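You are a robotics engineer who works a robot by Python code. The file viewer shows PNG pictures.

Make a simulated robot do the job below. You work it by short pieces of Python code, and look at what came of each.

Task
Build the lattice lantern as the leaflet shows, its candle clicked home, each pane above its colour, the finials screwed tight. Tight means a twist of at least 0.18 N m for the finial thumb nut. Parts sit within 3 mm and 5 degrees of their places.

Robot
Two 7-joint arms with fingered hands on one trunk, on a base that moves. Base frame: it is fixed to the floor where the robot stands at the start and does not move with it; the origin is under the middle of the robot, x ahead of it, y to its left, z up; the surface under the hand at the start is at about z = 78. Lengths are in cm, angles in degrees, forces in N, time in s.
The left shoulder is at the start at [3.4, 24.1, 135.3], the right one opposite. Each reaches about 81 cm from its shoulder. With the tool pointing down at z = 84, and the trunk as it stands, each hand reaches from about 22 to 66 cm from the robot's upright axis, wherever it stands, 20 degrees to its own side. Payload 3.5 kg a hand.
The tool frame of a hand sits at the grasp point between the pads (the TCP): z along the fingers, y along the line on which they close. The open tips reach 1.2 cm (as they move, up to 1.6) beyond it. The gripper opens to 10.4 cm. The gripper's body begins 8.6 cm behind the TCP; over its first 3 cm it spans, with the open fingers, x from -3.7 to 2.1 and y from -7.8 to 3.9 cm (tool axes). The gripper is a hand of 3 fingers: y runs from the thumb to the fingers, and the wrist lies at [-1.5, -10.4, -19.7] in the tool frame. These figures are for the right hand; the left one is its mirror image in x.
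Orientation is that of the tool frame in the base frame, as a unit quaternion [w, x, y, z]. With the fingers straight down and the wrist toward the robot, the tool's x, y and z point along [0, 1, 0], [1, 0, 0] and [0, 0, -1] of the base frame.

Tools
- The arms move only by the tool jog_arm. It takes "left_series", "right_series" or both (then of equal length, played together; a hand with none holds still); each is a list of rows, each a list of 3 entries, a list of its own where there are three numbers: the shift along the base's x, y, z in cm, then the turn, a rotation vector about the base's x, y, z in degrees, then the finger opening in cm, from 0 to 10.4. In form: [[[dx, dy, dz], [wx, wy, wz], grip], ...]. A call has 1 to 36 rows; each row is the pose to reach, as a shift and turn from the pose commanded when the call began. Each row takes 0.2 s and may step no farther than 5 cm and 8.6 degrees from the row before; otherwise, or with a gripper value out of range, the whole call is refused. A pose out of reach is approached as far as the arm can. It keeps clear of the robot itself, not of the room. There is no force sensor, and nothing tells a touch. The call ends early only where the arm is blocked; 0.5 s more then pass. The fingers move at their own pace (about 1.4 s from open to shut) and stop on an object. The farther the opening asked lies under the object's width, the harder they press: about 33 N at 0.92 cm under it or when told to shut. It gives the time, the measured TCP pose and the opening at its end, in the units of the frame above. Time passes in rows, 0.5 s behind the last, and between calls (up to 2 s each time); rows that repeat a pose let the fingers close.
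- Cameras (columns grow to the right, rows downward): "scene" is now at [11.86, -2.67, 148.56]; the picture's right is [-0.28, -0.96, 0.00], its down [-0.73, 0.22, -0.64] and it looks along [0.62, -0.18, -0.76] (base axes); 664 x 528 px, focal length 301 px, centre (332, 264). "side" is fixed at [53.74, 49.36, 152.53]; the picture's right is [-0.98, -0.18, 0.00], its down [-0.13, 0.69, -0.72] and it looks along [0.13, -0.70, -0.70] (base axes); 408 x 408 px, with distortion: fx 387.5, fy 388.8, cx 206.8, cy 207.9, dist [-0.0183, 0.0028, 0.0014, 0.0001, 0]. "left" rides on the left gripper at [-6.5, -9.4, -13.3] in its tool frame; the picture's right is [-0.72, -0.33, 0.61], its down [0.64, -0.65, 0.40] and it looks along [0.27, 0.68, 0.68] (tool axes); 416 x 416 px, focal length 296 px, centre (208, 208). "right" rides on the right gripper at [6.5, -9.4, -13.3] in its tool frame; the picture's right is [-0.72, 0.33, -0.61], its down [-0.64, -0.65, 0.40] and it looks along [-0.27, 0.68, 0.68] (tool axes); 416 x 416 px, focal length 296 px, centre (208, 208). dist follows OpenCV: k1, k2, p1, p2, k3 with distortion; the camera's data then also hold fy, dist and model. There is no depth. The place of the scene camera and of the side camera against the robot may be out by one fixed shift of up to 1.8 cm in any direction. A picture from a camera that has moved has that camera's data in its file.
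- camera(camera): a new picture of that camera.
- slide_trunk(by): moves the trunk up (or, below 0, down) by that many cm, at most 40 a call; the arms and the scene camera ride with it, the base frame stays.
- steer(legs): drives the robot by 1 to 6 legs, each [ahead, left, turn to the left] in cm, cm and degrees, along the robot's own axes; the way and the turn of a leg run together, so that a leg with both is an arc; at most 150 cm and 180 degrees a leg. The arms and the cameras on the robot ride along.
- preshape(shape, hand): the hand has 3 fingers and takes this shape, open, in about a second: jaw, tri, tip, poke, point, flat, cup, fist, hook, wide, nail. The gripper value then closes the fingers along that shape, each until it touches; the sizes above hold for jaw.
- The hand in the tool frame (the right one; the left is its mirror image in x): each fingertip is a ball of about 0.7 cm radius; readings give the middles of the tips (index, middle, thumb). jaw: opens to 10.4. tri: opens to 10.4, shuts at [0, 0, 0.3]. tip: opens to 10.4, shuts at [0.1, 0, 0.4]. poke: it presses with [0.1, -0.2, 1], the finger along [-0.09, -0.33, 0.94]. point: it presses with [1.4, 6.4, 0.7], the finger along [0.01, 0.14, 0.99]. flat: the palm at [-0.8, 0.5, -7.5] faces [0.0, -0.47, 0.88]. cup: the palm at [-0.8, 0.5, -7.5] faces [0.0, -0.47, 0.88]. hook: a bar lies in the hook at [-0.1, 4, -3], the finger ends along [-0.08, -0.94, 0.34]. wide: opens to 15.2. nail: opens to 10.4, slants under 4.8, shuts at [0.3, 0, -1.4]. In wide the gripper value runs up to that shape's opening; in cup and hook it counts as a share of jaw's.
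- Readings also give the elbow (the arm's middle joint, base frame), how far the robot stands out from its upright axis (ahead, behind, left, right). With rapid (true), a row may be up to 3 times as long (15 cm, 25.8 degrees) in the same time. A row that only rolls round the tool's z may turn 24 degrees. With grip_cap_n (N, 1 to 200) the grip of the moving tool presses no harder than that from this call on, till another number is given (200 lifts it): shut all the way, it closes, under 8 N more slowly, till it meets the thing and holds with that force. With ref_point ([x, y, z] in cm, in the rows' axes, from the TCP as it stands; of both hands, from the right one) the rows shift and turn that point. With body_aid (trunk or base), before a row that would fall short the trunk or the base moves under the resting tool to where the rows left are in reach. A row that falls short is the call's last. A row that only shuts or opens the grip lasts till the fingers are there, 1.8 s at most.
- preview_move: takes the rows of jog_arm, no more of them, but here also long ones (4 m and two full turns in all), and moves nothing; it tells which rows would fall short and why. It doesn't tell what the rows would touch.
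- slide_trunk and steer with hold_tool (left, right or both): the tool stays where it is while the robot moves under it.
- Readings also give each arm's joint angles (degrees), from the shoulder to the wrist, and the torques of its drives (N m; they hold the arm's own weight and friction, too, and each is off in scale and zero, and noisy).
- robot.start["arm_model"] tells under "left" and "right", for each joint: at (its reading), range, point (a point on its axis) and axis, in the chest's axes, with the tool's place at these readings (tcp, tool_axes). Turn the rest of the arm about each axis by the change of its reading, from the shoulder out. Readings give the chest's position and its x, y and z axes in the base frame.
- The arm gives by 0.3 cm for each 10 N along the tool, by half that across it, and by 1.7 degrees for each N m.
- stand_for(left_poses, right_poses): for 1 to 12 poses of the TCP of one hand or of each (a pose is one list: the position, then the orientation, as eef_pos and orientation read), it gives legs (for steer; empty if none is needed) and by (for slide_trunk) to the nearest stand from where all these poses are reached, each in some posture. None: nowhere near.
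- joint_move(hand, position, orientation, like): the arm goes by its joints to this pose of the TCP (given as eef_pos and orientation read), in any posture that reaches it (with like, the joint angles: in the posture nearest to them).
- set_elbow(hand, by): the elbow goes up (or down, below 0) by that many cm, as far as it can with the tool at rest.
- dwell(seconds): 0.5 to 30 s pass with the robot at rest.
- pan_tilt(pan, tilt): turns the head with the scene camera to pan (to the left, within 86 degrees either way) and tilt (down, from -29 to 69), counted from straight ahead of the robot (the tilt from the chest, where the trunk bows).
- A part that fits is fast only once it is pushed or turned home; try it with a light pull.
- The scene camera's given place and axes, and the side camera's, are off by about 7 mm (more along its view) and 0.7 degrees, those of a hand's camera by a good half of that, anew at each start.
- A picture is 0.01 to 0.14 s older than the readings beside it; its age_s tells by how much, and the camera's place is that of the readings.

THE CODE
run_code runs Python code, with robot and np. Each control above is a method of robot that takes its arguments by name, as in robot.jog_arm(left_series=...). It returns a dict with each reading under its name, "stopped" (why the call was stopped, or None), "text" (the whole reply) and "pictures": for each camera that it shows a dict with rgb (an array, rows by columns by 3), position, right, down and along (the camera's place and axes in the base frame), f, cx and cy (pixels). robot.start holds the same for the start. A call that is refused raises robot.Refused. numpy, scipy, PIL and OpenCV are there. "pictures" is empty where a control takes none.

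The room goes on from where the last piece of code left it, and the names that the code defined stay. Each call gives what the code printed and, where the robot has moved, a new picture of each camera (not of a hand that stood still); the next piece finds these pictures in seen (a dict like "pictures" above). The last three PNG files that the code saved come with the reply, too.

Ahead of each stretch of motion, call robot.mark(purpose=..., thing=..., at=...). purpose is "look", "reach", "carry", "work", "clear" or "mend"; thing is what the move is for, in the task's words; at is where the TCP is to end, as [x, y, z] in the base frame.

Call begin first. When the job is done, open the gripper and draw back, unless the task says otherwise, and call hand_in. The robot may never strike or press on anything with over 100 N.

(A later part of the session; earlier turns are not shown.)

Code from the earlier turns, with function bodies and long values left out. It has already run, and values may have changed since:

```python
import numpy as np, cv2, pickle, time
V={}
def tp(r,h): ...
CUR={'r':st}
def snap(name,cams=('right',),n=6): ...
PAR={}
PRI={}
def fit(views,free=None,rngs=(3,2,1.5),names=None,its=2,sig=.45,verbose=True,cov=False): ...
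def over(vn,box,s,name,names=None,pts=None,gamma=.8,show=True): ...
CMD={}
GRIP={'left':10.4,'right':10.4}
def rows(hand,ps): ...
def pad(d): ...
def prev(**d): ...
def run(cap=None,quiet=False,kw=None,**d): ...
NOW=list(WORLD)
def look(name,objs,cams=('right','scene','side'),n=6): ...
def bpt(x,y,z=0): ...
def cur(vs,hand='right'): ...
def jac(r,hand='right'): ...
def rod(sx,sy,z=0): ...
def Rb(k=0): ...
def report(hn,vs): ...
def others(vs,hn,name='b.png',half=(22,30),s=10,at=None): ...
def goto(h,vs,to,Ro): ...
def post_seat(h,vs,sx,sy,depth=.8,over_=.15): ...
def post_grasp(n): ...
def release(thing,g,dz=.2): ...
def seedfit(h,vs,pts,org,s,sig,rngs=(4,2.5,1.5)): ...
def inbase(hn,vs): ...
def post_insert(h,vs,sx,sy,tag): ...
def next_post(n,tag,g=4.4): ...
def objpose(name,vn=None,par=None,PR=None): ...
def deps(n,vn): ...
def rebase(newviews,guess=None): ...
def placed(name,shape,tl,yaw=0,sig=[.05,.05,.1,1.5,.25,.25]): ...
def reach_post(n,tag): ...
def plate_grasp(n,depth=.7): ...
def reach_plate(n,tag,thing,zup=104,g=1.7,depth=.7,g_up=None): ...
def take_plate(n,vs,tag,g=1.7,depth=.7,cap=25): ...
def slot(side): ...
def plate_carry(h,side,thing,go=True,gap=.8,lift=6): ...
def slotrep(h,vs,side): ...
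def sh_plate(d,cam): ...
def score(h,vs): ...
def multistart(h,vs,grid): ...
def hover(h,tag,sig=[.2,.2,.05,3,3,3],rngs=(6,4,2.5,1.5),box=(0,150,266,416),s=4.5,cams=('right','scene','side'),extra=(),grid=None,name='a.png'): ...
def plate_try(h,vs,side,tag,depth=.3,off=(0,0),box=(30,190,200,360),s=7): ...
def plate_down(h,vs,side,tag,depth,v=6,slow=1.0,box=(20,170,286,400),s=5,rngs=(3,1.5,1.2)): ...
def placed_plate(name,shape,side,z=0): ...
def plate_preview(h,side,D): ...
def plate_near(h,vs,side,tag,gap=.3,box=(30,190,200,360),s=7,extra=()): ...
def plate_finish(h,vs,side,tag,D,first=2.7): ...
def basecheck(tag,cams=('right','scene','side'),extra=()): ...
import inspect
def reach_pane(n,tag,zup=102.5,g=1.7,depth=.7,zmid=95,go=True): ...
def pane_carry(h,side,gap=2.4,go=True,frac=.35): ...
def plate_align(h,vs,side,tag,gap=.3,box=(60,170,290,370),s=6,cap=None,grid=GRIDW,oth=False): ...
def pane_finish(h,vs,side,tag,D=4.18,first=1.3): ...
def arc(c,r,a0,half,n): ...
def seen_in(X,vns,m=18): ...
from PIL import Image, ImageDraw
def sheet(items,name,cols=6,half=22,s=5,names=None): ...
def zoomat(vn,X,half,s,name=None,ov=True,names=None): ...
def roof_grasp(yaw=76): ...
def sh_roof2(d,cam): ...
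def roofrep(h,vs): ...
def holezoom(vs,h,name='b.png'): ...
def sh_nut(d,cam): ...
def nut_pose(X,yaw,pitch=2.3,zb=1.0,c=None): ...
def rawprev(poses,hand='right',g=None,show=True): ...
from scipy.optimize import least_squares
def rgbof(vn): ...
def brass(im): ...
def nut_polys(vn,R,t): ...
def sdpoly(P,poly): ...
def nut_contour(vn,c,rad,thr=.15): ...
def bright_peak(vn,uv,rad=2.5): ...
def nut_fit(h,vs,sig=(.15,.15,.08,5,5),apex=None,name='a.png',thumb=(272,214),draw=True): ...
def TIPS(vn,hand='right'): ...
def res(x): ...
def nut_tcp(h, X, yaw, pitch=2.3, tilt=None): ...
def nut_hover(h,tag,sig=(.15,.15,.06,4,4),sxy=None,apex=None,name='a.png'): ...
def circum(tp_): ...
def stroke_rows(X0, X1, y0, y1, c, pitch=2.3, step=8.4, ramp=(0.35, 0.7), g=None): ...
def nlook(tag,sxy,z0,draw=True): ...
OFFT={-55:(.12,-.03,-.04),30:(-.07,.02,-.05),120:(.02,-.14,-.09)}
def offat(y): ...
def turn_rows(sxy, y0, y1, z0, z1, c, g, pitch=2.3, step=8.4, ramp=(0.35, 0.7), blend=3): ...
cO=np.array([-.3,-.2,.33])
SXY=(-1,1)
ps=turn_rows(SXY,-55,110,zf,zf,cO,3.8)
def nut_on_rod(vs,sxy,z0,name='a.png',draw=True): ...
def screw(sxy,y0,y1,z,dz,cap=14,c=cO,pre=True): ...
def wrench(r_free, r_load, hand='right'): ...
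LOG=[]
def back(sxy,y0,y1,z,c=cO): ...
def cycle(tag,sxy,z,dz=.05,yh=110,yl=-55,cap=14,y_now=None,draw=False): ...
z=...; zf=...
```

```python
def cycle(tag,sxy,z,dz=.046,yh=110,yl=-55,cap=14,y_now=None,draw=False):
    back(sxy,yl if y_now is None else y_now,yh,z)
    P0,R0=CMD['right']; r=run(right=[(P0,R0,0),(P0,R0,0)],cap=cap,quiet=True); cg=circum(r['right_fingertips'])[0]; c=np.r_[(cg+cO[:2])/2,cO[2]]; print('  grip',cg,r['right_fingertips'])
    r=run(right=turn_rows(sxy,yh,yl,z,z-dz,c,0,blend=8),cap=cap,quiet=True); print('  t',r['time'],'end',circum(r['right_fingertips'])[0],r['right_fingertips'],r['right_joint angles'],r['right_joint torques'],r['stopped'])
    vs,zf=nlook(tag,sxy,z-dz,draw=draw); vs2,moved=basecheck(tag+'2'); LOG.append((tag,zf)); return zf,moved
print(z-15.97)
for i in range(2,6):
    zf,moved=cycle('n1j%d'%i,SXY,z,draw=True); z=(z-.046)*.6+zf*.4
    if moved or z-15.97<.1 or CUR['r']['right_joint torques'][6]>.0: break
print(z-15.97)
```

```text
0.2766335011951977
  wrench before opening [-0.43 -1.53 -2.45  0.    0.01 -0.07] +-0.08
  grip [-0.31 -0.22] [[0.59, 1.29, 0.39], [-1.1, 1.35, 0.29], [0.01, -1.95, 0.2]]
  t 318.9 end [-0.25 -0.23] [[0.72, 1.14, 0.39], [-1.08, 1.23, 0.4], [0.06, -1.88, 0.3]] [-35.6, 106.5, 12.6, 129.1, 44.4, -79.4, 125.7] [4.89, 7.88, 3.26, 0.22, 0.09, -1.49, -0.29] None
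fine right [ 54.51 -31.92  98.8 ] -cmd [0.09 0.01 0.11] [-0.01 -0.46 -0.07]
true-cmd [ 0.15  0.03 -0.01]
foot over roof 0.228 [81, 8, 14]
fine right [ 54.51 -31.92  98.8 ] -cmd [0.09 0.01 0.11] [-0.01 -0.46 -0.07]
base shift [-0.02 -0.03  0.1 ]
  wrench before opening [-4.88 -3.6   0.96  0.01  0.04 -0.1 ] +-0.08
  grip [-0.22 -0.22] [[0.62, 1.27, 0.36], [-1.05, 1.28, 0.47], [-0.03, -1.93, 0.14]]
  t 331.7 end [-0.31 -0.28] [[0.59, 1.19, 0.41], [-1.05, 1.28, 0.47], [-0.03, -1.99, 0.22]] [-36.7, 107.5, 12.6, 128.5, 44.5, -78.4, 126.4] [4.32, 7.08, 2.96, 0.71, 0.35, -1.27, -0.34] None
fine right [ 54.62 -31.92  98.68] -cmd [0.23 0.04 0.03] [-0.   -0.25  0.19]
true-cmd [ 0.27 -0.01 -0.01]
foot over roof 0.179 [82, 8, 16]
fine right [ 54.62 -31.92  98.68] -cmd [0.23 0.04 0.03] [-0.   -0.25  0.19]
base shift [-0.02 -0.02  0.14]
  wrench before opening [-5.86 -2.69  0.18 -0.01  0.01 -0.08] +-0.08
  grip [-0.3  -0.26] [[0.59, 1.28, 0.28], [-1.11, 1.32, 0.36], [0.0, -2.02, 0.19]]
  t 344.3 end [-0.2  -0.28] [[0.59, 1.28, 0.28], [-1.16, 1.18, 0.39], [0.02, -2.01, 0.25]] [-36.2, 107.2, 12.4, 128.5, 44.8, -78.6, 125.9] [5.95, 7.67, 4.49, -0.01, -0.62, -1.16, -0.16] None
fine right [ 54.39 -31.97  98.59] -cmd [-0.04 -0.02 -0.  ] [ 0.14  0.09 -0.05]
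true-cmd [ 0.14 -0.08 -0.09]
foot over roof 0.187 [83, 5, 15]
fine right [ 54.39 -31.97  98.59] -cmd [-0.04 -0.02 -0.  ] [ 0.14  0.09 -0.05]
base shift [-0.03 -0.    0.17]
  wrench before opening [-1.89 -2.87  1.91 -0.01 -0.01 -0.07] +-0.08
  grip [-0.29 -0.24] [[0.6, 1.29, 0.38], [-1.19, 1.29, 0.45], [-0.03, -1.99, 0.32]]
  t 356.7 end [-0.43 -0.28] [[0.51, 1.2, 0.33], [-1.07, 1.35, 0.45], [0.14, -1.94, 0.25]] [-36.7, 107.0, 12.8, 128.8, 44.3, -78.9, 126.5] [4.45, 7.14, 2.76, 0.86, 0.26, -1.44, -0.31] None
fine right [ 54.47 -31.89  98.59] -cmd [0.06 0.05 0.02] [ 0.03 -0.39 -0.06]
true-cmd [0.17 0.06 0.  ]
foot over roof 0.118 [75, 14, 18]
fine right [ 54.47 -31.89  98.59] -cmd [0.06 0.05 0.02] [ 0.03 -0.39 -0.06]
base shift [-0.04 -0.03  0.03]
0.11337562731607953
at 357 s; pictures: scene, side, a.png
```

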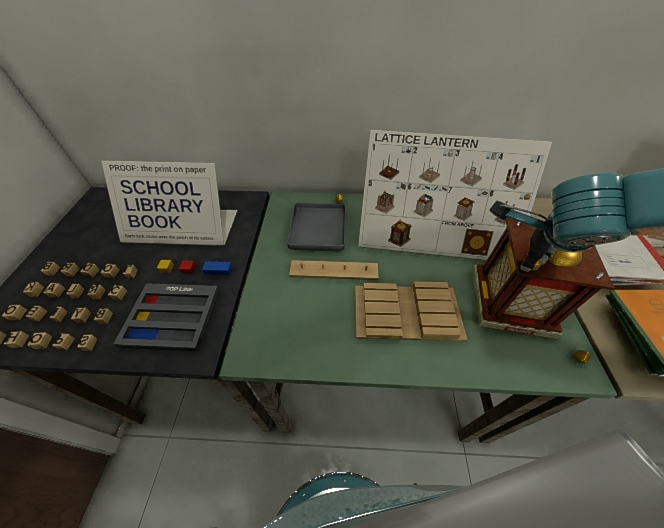

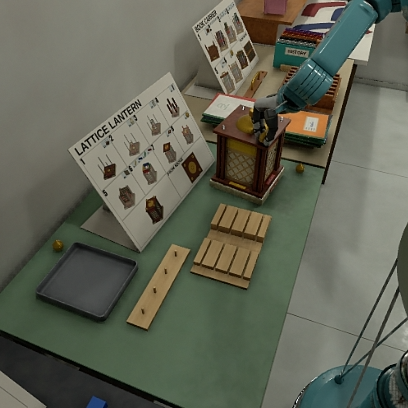

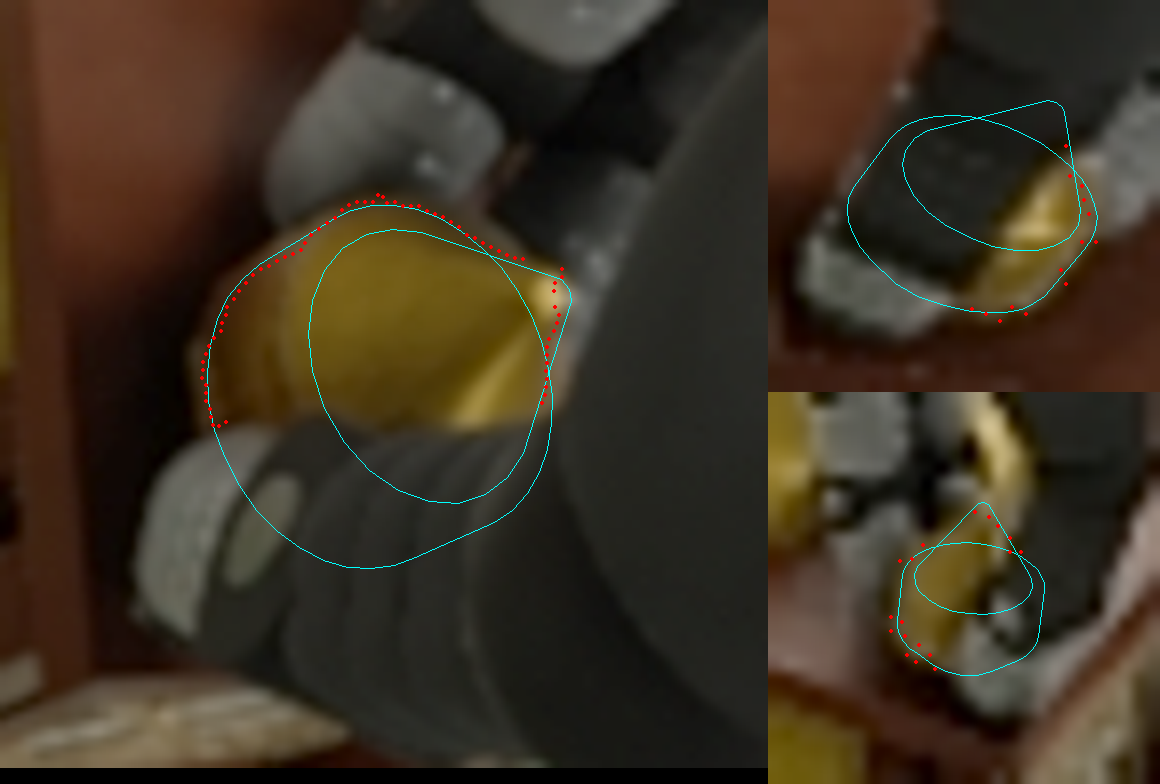

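```python
OFFT[-55]=(.05,-.08,-.04)
for i in range(6,8):
    zf,moved=cycle('n1j%d'%i,SXY,z,draw=True,cap=9); z=max((z-.046)*.6+zf*.4,15.97)
    if moved: break
print(z-15.97)
```

```text
wrench before opening [-5.68 -3.28 -0.09 -0.02 -0.02 -0.11] +-0.08
  grip [-0.3  -0.26] [[0.66, 1.28, 0.34], [-1.1, 1.37, 0.39], [-0.04, -2.05, 0.23]]
  t 369.2 end [-0.41 -0.26] [[0.61, 1.19, 0.39], [-1.1, 1.37, 0.39], [-0.1, -2.0, 0.31]] [-37.2, 107.2, 13.6, 128.4, 44.9, -79.0, 126.0] [5.94, 7.43, 4.22, 0.3, -0.33, -0.6, -0.13] None
fine right [ 54.51 -31.94  98.62] -cmd [ 0.01 -0.04  0.1 ] [-0.   -0.06 -0.16]
true-cmd [ 0.13 -0.04 -0.01]
foot over roof 0.139 [82, 3, 12]
fine right [ 54.51 -31.94  98.62] -cmd [ 0.01 -0.04  0.1 ] [-0.   -0.06 -0.16]
base shift [-0.03 -0.03  0.15]
  wrench before opening [-1.14 -1.15 -0.65  0.    0.02 -0.09] +-0.08
  grip [-0.29 -0.26] [[0.62, 1.22, 0.42], [-1.13, 1.26, 0.38], [0.01, -1.98, 0.29]]
  t 381.9 end [-0.7  -0.32] [[0.64, 0.78, 0.27], [-1.08, 1.37, 0.37], [0.28, -1.75, 0.28]] [-36.9, 106.7, 13.5, 128.7, 44.2, -78.7, 125.7] [5.28, 6.02, 2.03, 0.39, 0.2, -1.87, -0.4] None
fine right [ 54.71 -31.77  98.5 ] -cmd [ 0.22  0.14 -0.01] [ 0.2  -0.48  0.5 ]
true-cmd [0.37 0.21 0.06]
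foot over roof -0.213 [24, 5, 0]
fine right [ 54.72 -31.76  98.51] -cmd [ 0.23  0.14 -0.  ] [ 0.19 -0.48  0.49]
base shift [-0.26 -0.04  0.64]
rebased
0.0
at 382 s; pictures: scene, right, side, a.png
```

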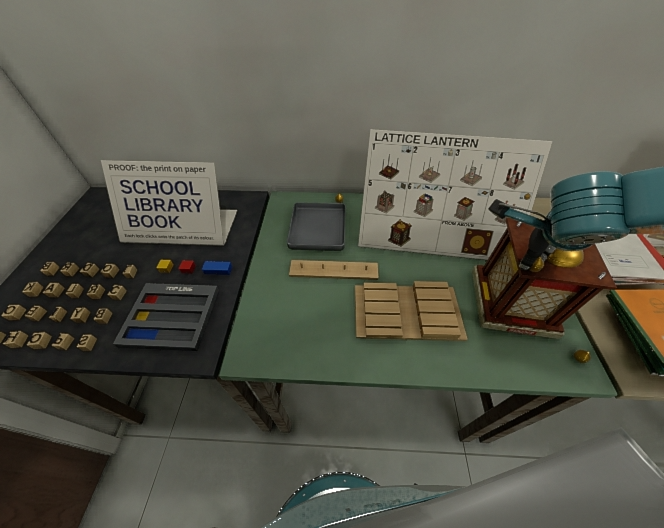

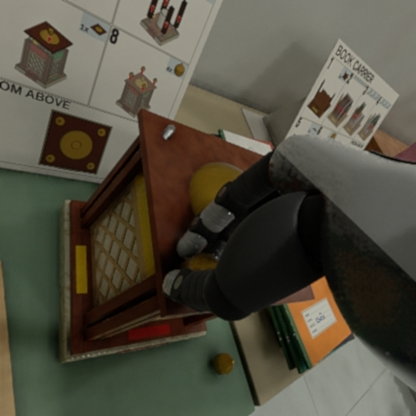

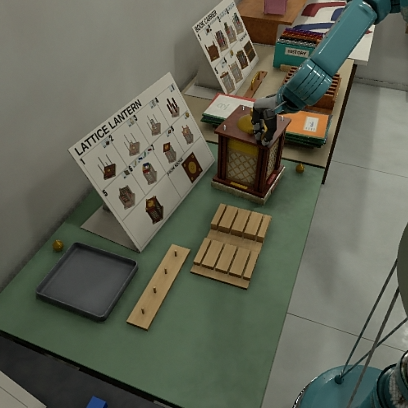

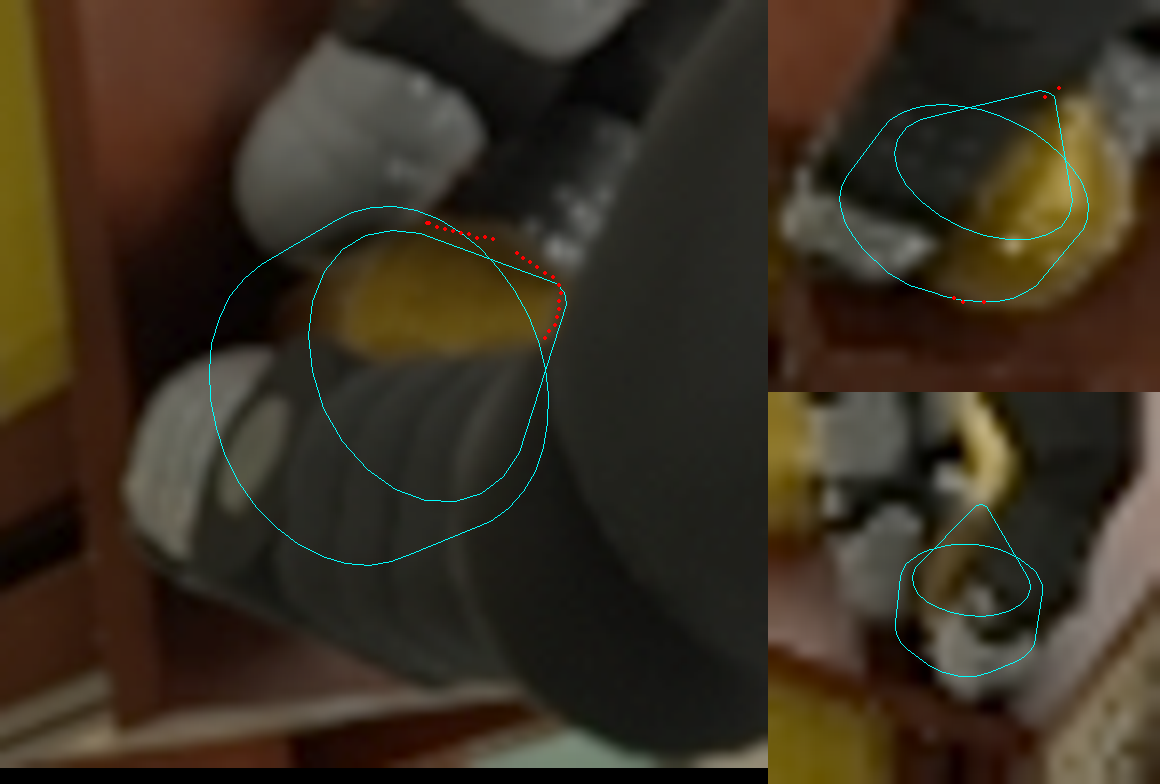

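```python
print(PAR['base'],PRI['base'])
def base6(tag,keep_=False,cams=('right','scene','side')):
    vs=look(tag,NOW,cams); b0=PAR['base'].copy(); pr0=PRI['base']; PRI['base']=(b0.copy(),np.array([1,1,.3,4,2,2]))
    fit(vs,free=lambda k:k=='base' or k.startswith('adj'),rngs=(7,5,4,2.5,1.5,1.2)); b1=PAR['base'].copy(); print('base',b1.round(2),'d',(b1-b0).round(2))
    _=over(vs[0],(20,90,300,370),4,'a.png'); others(vs,'RF',half=(60,75),s=5,at=bpt(0,0,9))
    PAR['base']=b0; PRI['base']=pr0; return vs,b1
vs,b1=base6('n1k')
```

```text
[ 57.44 -39.41  81.11 -18.87   0.     0.  ] (array([ 57.44, -39.41,  81.11, -18.87,   0.  ,   0.  ]), array([0.5 , 0.5 , 0.02, 3.  , 0.  , 0.  ]))
fine right [ 54.72 -31.76  98.51] -cmd [ 0.23  0.14 -0.  ] [ 0.19 -0.48  0.49]
{'n1k_right': (387, 0.3), 'n1k_scene': (617, 0.24), 'n1k_side': (670, 0.18)}
base [ 57.45 -39.4   81.15 -17.82   0.03  -0.14] d [ 0.01  0.01  0.04  1.06  0.03 -0.14]
at 382 s; pictures: a.png, b.png
```

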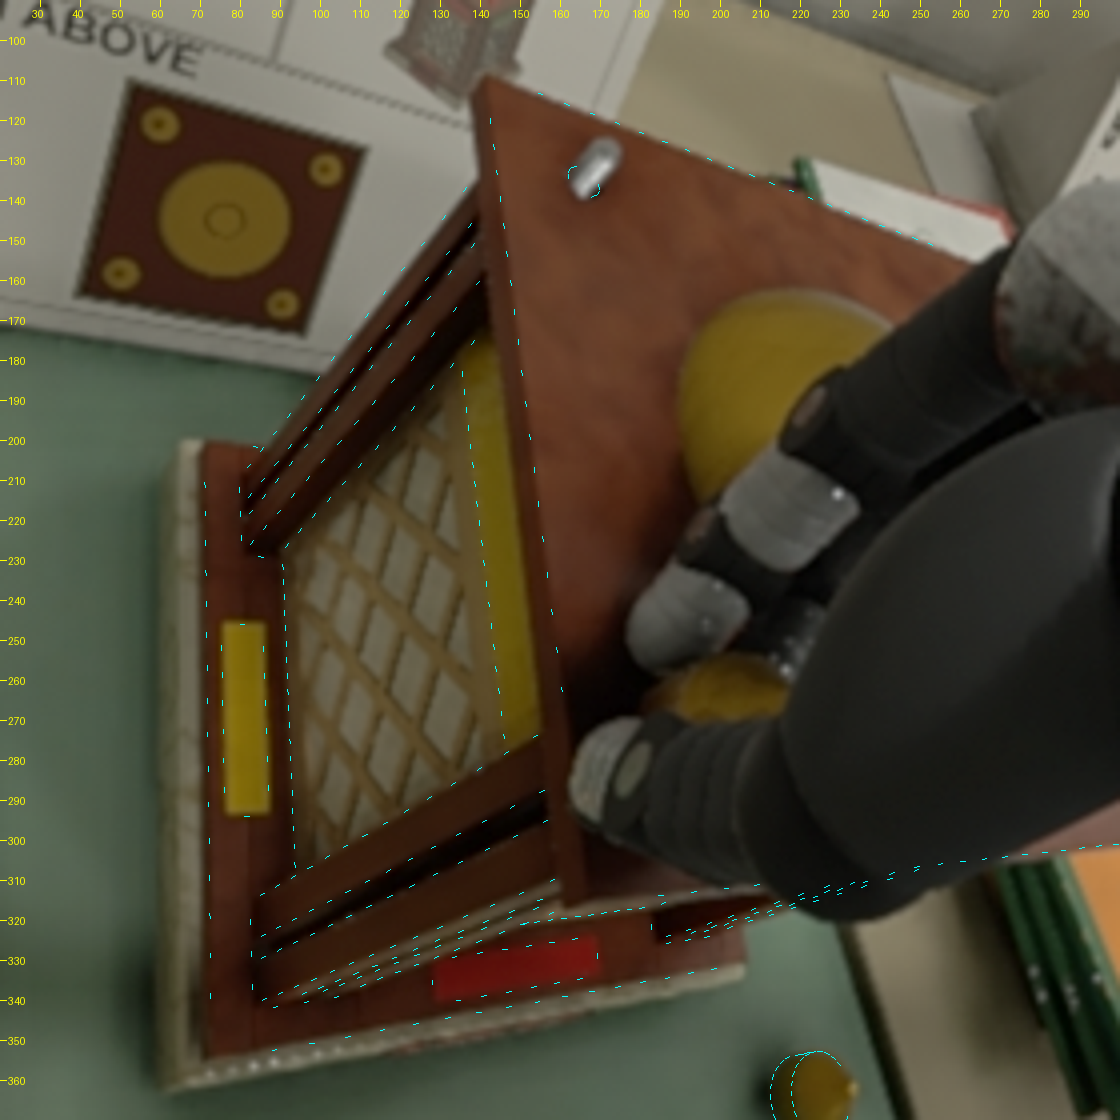

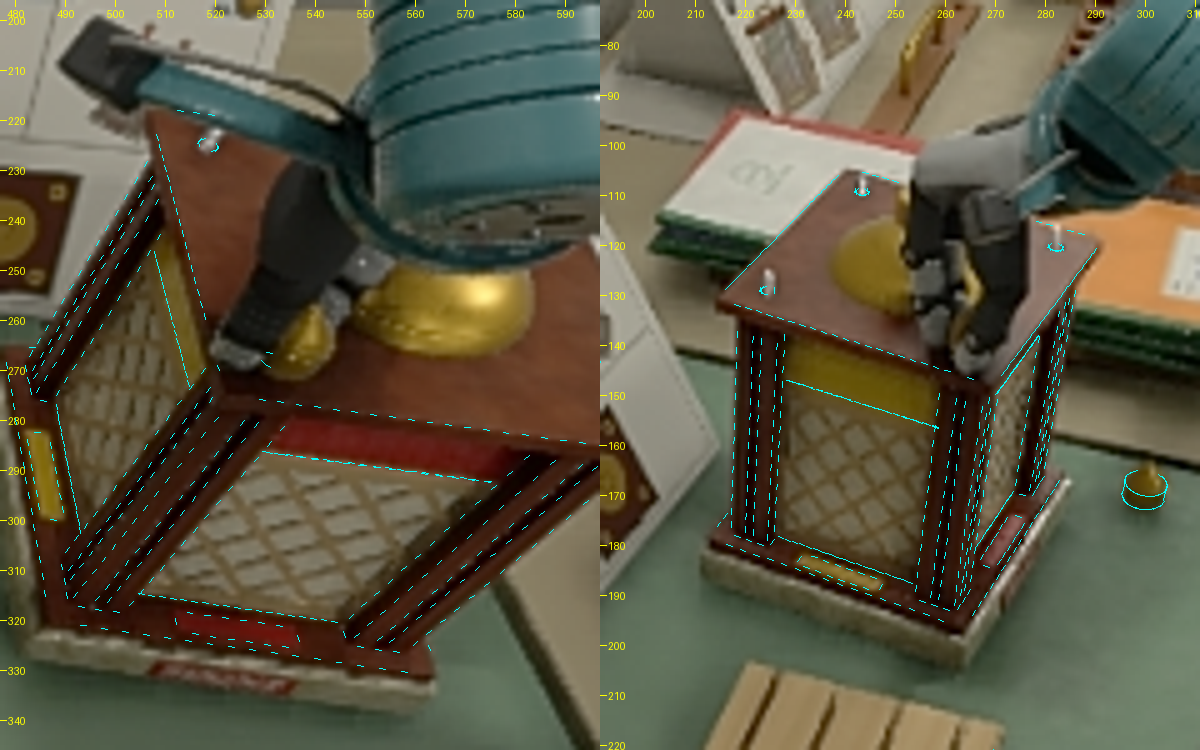

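```python
P0,R0=CMD['right']; rl=CUR['r']
ro=run(right=[(P0,R0,3.8)],quiet=True); x,s=wrench(ro,rl); print('wrench before opening',x.round(2),'+-%.2f'%s); print(rl['right_joint torques'],ro['right_joint torques'])
def track(tag,cams=('right','scene','side')):
    vs=look(tag,NOW,cams); b0=PAR['base'].copy(); pr0=PRI['base']; PRI['base']=(b0.copy(),np.array([1,1,1e-4,4,1e-4,1e-4]))
    fit(vs,free=lambda k:k=='base' or k.startswith('adj'),rngs=(7,5,4,2.5,1.5,1.2),verbose=False); b1=PAR['base'].copy(); d=b1-b0; PAR['base']=b0; PRI['base']=pr0
    if np.abs(d[:2]).max()>.06 or abs(d[3])>.3: rebase(vs,b1)
    fit(vs,free=lambda k:k.startswith('adj'),rngs=(2,1.5,1.2),verbose=False)
    print('  lantern',PAR['base'][[0,1,3]].round(2),'shift',d[[0,1,3]].round(2),'true-cmd',cur(vs)[0]-CMD['right'][0]); return vs,d
vs,d=track('n1l'); zf=nut_on_rod(vs,SXY,16.05)
```

```text
wrench before opening [-6.91 -4.68  0.6   0.01 -0.02 -0.01] +-0.08
[5.28, 6.02, 2.03, 0.39, 0.2, -1.87, -0.4] [6.61, 7.82, 5.0, 0.43, -0.73, -0.37, -0.13]
fine right [ 54.46 -32.08  98.39] -cmd [-0.03 -0.17 -0.11] [ 0.1  -0.1  -0.21]
  lantern [ 57.43 -39.45 -17.93] shift [-0.01 -0.05  0.95] true-cmd [ 0.01 -0.1  -0.14]
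foot over roof 0.087 [76, 15, 20]
at 384 s; pictures: scene, right, side, a.png
```

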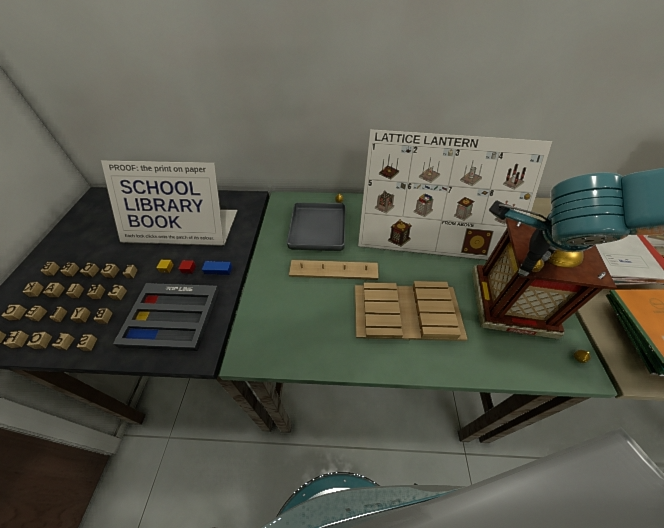

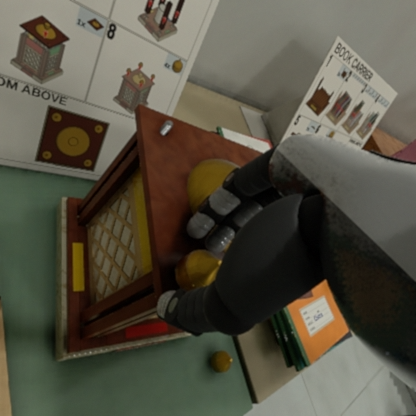

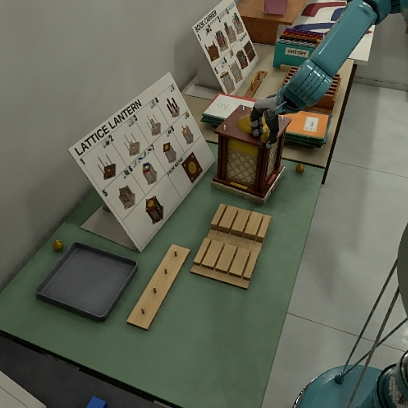

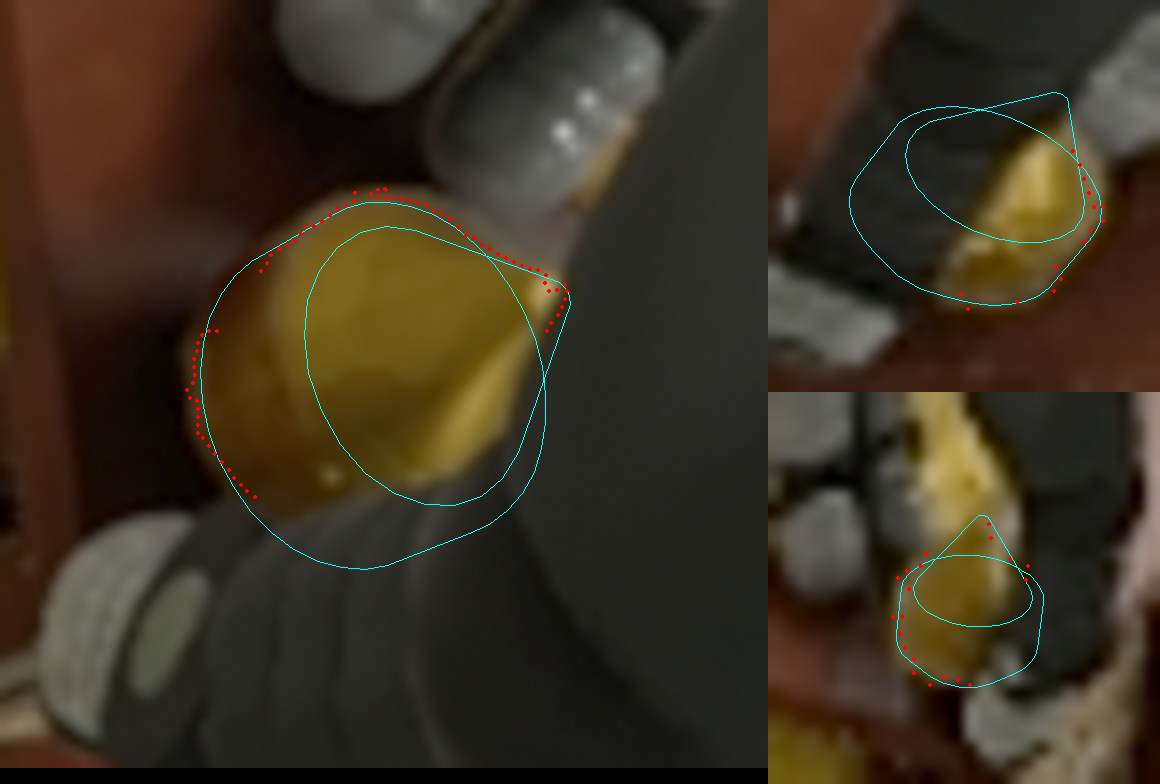

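```python
OFFT[-55]=(.06,-.08,-.08); cO=np.array([-.17,-.22,.33]); z=16.04
ps=turn_rows(SXY,-55,5,z,z,cO,3.8); ps[-1]=(ps[-1][0],ps[-1][1],3.4)
r=run(right=ps,quiet=True); rfree=r; vs,d=track('n1m0')
P_,R_=cur(vs); print('rod in tool',R_.T@(rod(*SXY,z+1)-P_)); zf=nut_on_rod(vs,SXY,z)
```

```text
fine right [ 53.92 -32.07  98.43] -cmd [ 0.   -0.11 -0.12] [ 0.06 -0.35 -0.04]
  lantern [ 57.43 -39.45 -17.93] shift [0.02 0.01 0.16] true-cmd [-0.   -0.07 -0.08]
rod in tool [-0.11 -0.25  0.3 ]
foot over roof 0.153 [107, 20, 21]
at 386 s; pictures: scene, right, side, a.png
```

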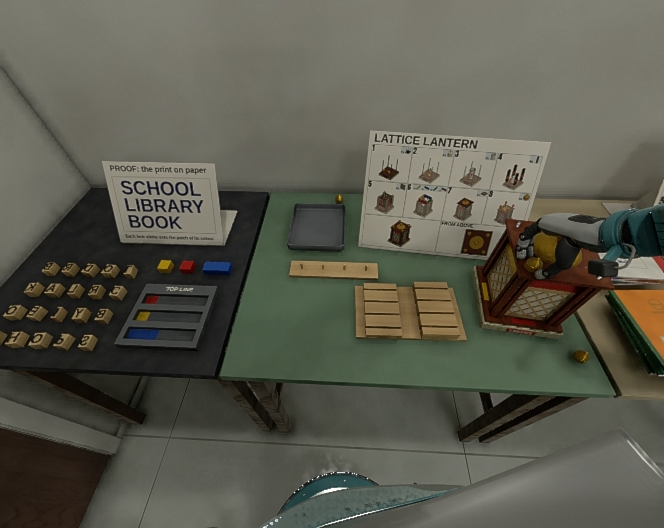

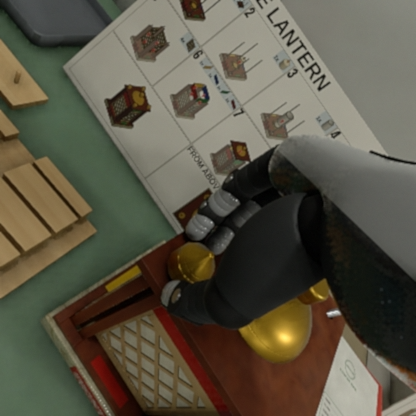

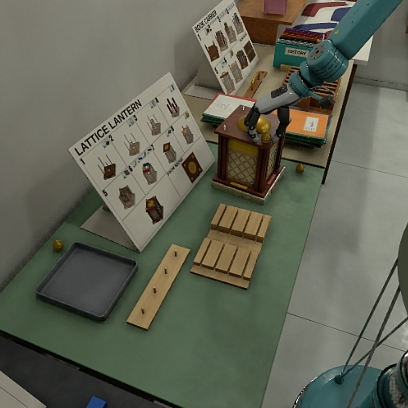

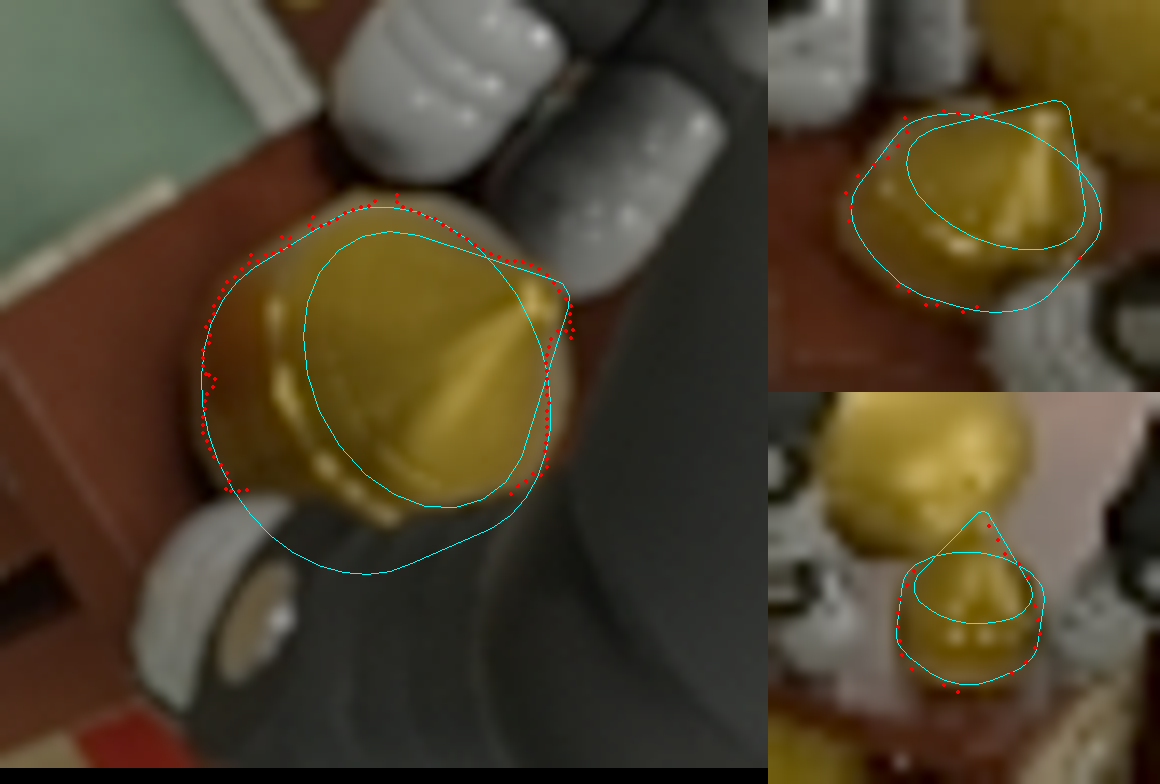

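```python
import inspect
print(vs)
Image.fromarray(rgbof(vs[0]).astype(np.uint8)).resize((1040,1040),Image.BICUBIC).save('a.png')
Image.fromarray(rgbof(vs[1]).astype(np.uint8)).resize((1328,1056),Image.BICUBIC).save('b.png')
```

```text
['n1m0_right', 'n1m0_scene', 'n1m0_side']
at 386 s; pictures: a.png, b.png
```

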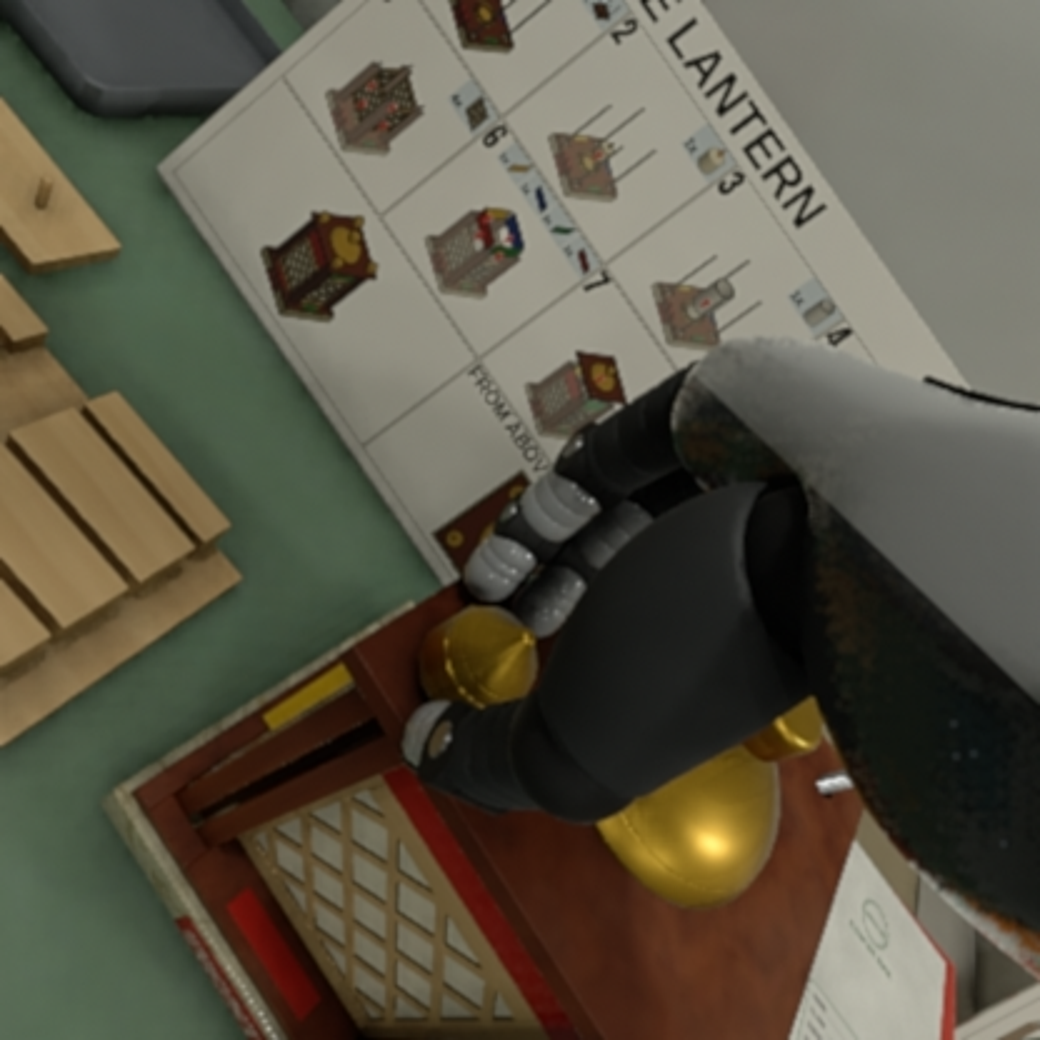

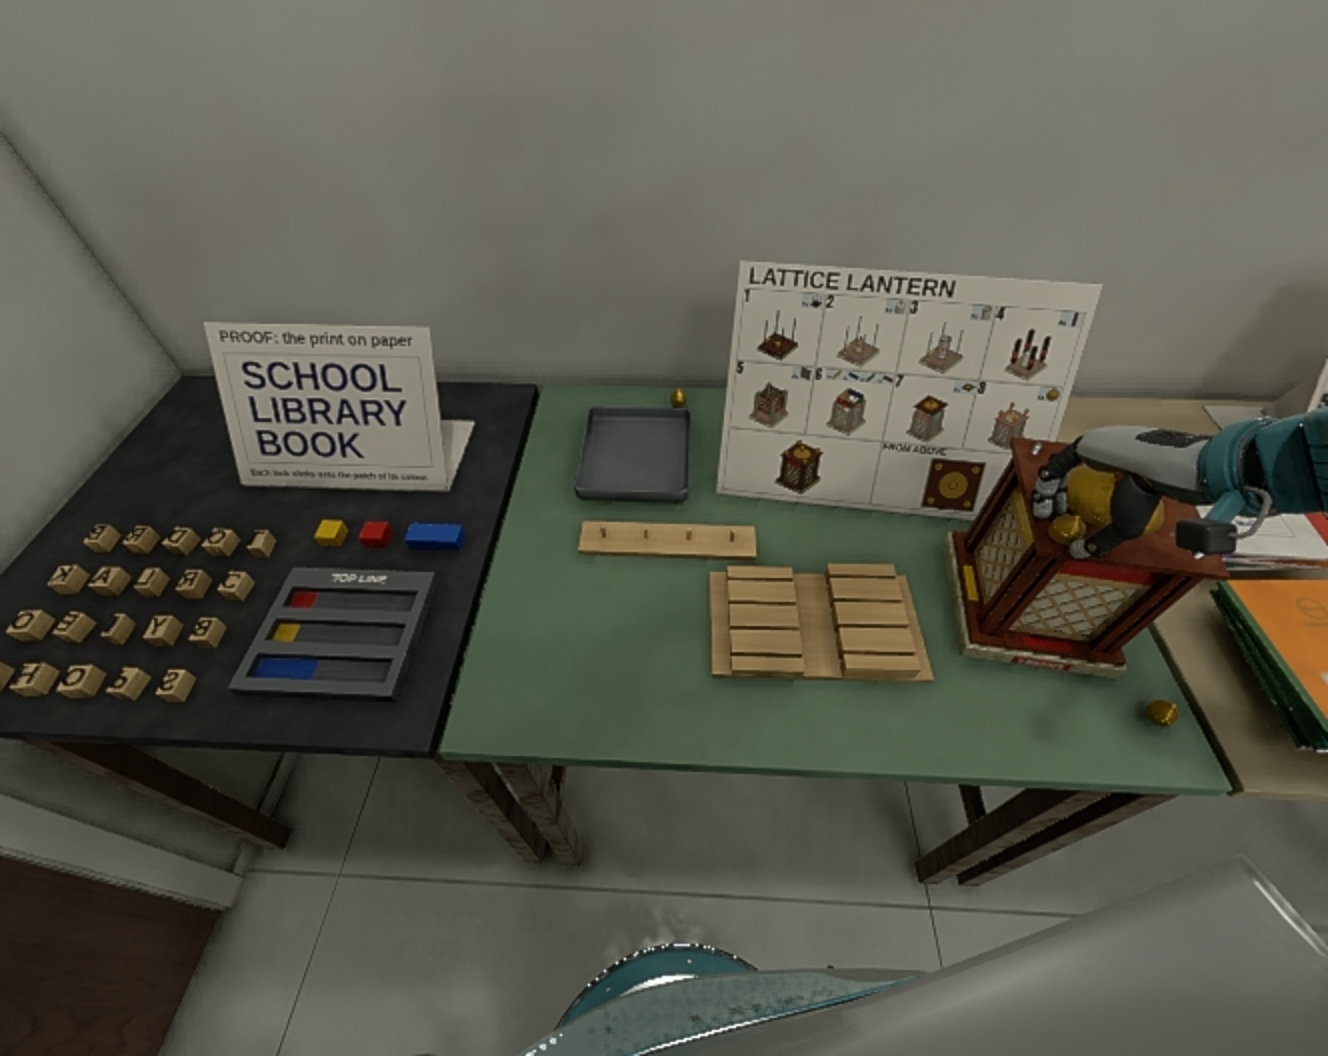

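```python
robot.mark(purpose='work',thing='finial',at=CMD['right'][0].round(1).tolist())
P0,R0=CMD['right']
rg=run(right=[(P0,R0,0),(P0,R0,0)],cap=25,quiet=True)
print('grip',circum(rg['right_fingertips']),rg['right_fingertips'],rg['right_width']); x,s=wrench(rfree,rg); print('wrench grip',x.round(2),s)
cg=circum(rg['right_fingertips'])[0]; c=np.r_[(cg+cO[:2])/2,cO[2]]
r1=run(right=turn_rows(SXY,5,-15,z,z,c,0),cap=25)
print('end',circum(r1['right_fingertips']),r1['right_fingertips'],r1['right_joint torques']); x,s=wrench(rfree,r1); print('wrench',x.round(2),s)
vs,d=track('n1n0')
Image.fromarray(((rgbof(vs[0])/255)**.7*255).astype(np.uint8)).crop((130,200,260,330)).resize((1040,1040),Image.BICUBIC).save('a.png')
```

```text
grip (array([-0.22, -0.21]), np.float64(1.7306859465378814)) [[0.62, 1.3, 0.38], [-1.04, 1.31, 0.38], [0.07, -1.92, 0.32]] 1.69
wrench grip [-0.93 -1.97  0.46  0.02  0.01  0.1 ] 0.074488964472593
t=388.9 stopped=None 
 right P=[ 54.1  -31.73  98.54] yaw=-14.64 zaxis=[0.046, -0.005, -0.999] w=1.42 tips=[[0.64, 1.21, 0.44], [-1.15, 1.28, 0.38], [-0.52, -1.93, 0.21]]
  q=[0.3, 112.6, -33.9, 130.2, 25.3, -39.8, 103.8] tau=[3.8, 11.84, 3.37, -1.21, -0.32, -1.55, -0.23] elbow=[26.52, -42.45, 136.86]
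 robot=[11.0, 8.27, 8.3] chest=[13.96, 8.9, 127.3]
  err right [ 0.15  0.26 -0.01] [ 0.32 -0.44  0.38]
end (array([-0.31, -0.22]), np.float64(1.7201442639492401)) [[0.64, 1.21, 0.44], [-1.15, 1.28, 0.38], [-0.52, -1.93, 0.21]] [3.8, 11.84, 3.37, -1.21, -0.32, -1.55, -0.23]
wrench [-1.21 -5.55  0.29 -0.08 -0.05 -0.15] 0.0750239547714466
fine right [ 53.92 -31.74  98.62] -cmd [-0.03  0.25  0.06] [ 0.24 -0.38  0.35]
  lantern [ 57.43 -39.45 -17.93] shift [-0.03  0.05 -0.  ] true-cmd [ 0.12  0.14 -0.13]
at 389 s; pictures: scene, right, side, a.png
```

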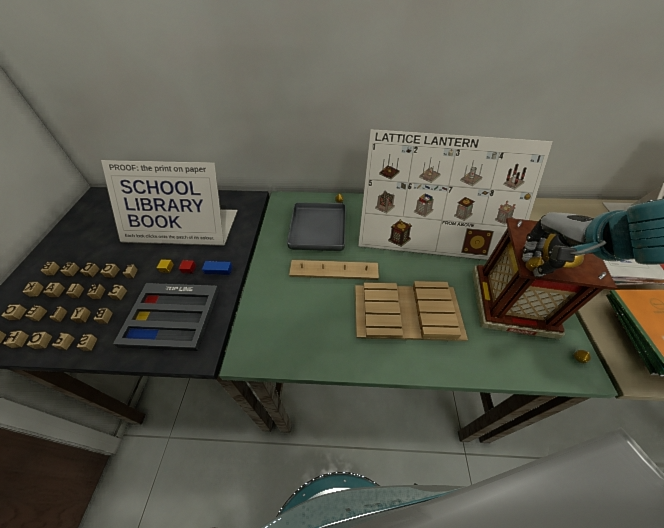

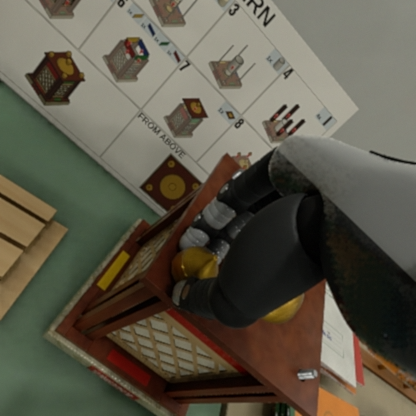

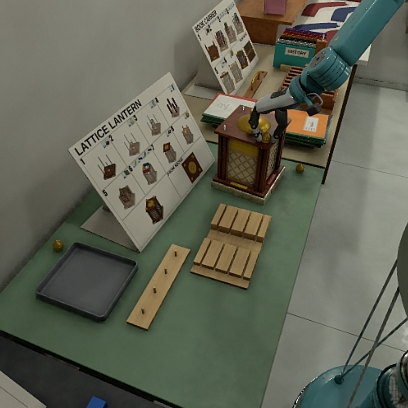

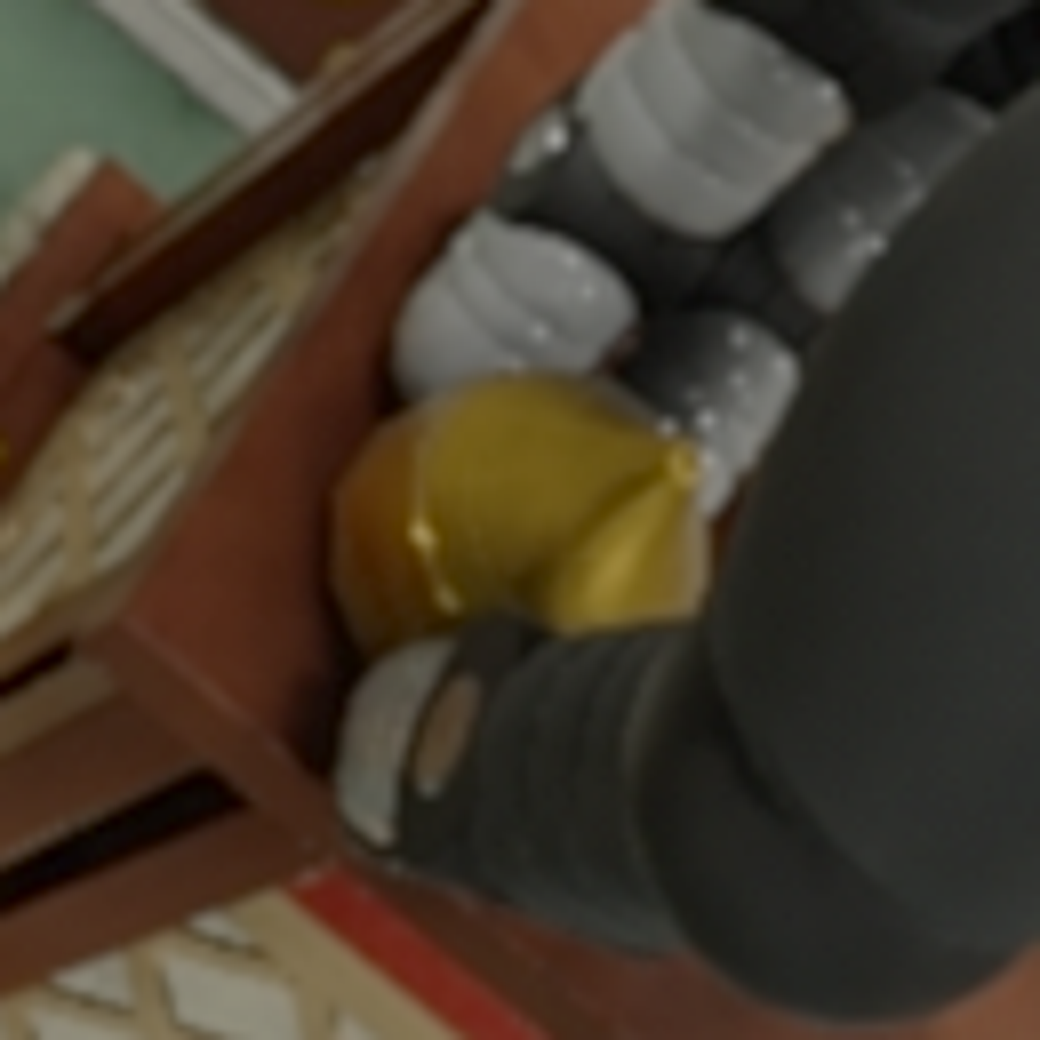

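```python
for e in LOG:
    if isinstance(e,dict) and e['time']>300 and e['right_width']<2.6:
        P,R=tp(e,'right'); print(e['time'],P,'yaw %.2f'%np.degrees(np.arctan2(R[1,1],R[0,1])),e['right_width'],e['right_fingertips'],e['right_joint torques'])
print(robot.start['arm_model']['right'] if False else '')
print(jac(r1,'right').round(2))
```

```text
301.5 [ 53.8  -31.87  98.92] yaw 109.82 1.8 [[0.54, 1.3, 0.42], [-1.14, 1.3, 0.41], [0.0, -1.96, 0.34]] [8.54, 6.65, 3.66, -1.47, 0.09, 0.28, -0.19]
306.4 [ 54.51 -32.03  98.65] yaw -55.09 1.64 [[0.54, 1.3, 0.42], [-1.17, 1.23, 0.41], [0.07, -1.77, 0.24]] [5.7, 7.32, 3.64, 0.45, -0.35, -0.55, -0.15]
314.2 [ 53.78 -31.83  98.74] yaw 109.81 1.96 [[0.59, 1.29, 0.39], [-1.1, 1.35, 0.29], [0.01, -1.95, 0.2]] [9.18, 7.39, 3.89, -1.74, 0.26, 0.31, -0.19]
318.9 [ 54.51 -31.88  98.71] yaw -55.10 1.72 [[0.72, 1.14, 0.39], [-1.08, 1.23, 0.4], [0.06, -1.88, 0.3]] [4.89, 7.88, 3.26, 0.22, 0.09, -1.49, -0.29]
327.0 [ 53.79 -31.89  98.75] yaw 109.81 1.71 [[0.62, 1.27, 0.36], [-1.05, 1.28, 0.47], [-0.03, -1.93, 0.14]] [9.92, 7.67, 4.06, -2.17, 0.17, 0.02, -0.19]
331.7 [ 54.51 -31.95  98.68] yaw -54.95 1.65 [[0.59, 1.19, 0.41], [-1.05, 1.28, 0.47], [-0.03, -1.99, 0.22]] [4.32, 7.08, 2.96, 0.71, 0.35, -1.27, -0.34]
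339.5 [ 53.78 -31.81  98.61] yaw 110.06 1.93 [[0.59, 1.28, 0.28], [-1.11, 1.32, 0.36], [0.0, -2.02, 0.19]] [10.48, 7.92, 4.08, -2.11, 0.32, 0.13, -0.2]
344.3 [ 54.46 -31.94  98.51] yaw -55.09 1.83 [[0.59, 1.28, 0.28], [-1.16, 1.18, 0.39], [0.02, -2.01, 0.25]] [5.95, 7.67, 4.49, -0.01, -0.62, -1.16, -0.16]
352.0 [ 53.85 -31.85  98.62] yaw 109.81 1.78 [[0.6, 1.29, 0.38], [-1.19, 1.29, 0.45], [-0.03, -1.99, 0.32]] [9.01, 7.03, 3.48, -1.78, 0.14, 0.34, -0.17]
356.7 [ 54.45 -31.81  98.59] yaw -55.21 1.57 [[0.51, 1.2, 0.33], [-1.07, 1.35, 0.45], [0.14, -1.94, 0.25]] [4.45, 7.14, 2.76, 0.86, 0.26, -1.44, -0.31]
364.3 [ 53.8  -31.86  98.64] yaw 109.70 1.84 [[0.66, 1.28, 0.34], [-1.1, 1.37, 0.39], [-0.04, -2.05, 0.23]] [8.53, 7.07, 3.75, -1.68, 0.17, 0.29, -0.21]
369.2 [ 54.58 -31.88  98.55] yaw -55.19 1.72 [[0.61, 1.19, 0.39], [-1.1, 1.37, 0.39], [-0.1, -2.0, 0.31]] [5.94, 7.43, 4.22, 0.3, -0.33, -0.6, -0.13]
377.0 [ 53.82 -31.81  98.66] yaw 109.81 1.82 [[0.62, 1.22, 0.42], [-1.13, 1.26, 0.38], [0.01, -1.98, 0.29]] [9.44, 6.89, 3.95, -1.27, 0.35, 0.4, -0.19]
381.9 [ 54.81 -31.78  98.59] yaw -54.59 1.22 [[0.64, 0.78, 0.27], [-1.08, 1.37, 0.37], [0.28, -1.75, 0.28]] [5.28, 6.02, 2.03, 0.39, 0.2, -1.87, -0.4]
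387.6 [ 53.81 -31.8   98.45] yaw 4.70 1.69 [[0.62, 1.3, 0.38], [-1.04, 1.31, 0.38], [0.07, -1.92, 0.32]] [4.73, 11.96, 3.93, -0.66, -0.24, -0.29, -0.27]
388.9 [ 54.1  -31.73  98.54] yaw -14.64 1.42 [[0.64, 1.21, 0.44], [-1.15, 1.28, 0.38], [-0.52, -1.93, 0.21]] [3.8, 11.84, 3.37, -1.21, -0.32, -1.55, -0.23]

[[ 0.28  0.04  0.32  0.14 -0.99  0.  ]
 [ 0.05 -0.26  0.22 -0.99 -0.14  0.08]
 [ 0.33  0.18  0.29  0.16 -0.91  0.38]
 [-0.23  0.42 -0.05  0.56  0.4   0.72]
 [-0.11  0.02 -0.06  0.52  0.51 -0.69]
 [ 0.    0.22 -0.01  0.78  0.04  0.62]
 [ 0.02  0.03  0.01  0.62 -0.16 -0.77]]
at 389 s; pictures: none, as the robot has not moved
```

```python
T=[]
for i in range(8):
    q=robot.camera(camera='side'); 
    if i==0: print([k for k in q.keys()])
    if 'right_joint torques' in q: T.append(q['right_joint torques']); print(q['time'],q['right_joint torques'],q['right_fingertips'],q['right_eef_pos'],q['right_orientation'])
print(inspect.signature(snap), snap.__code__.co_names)
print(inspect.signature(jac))
```

```text
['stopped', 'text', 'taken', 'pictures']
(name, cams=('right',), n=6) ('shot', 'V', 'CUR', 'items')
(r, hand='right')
at 389 s; pictures: none, as the robot has not moved
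```

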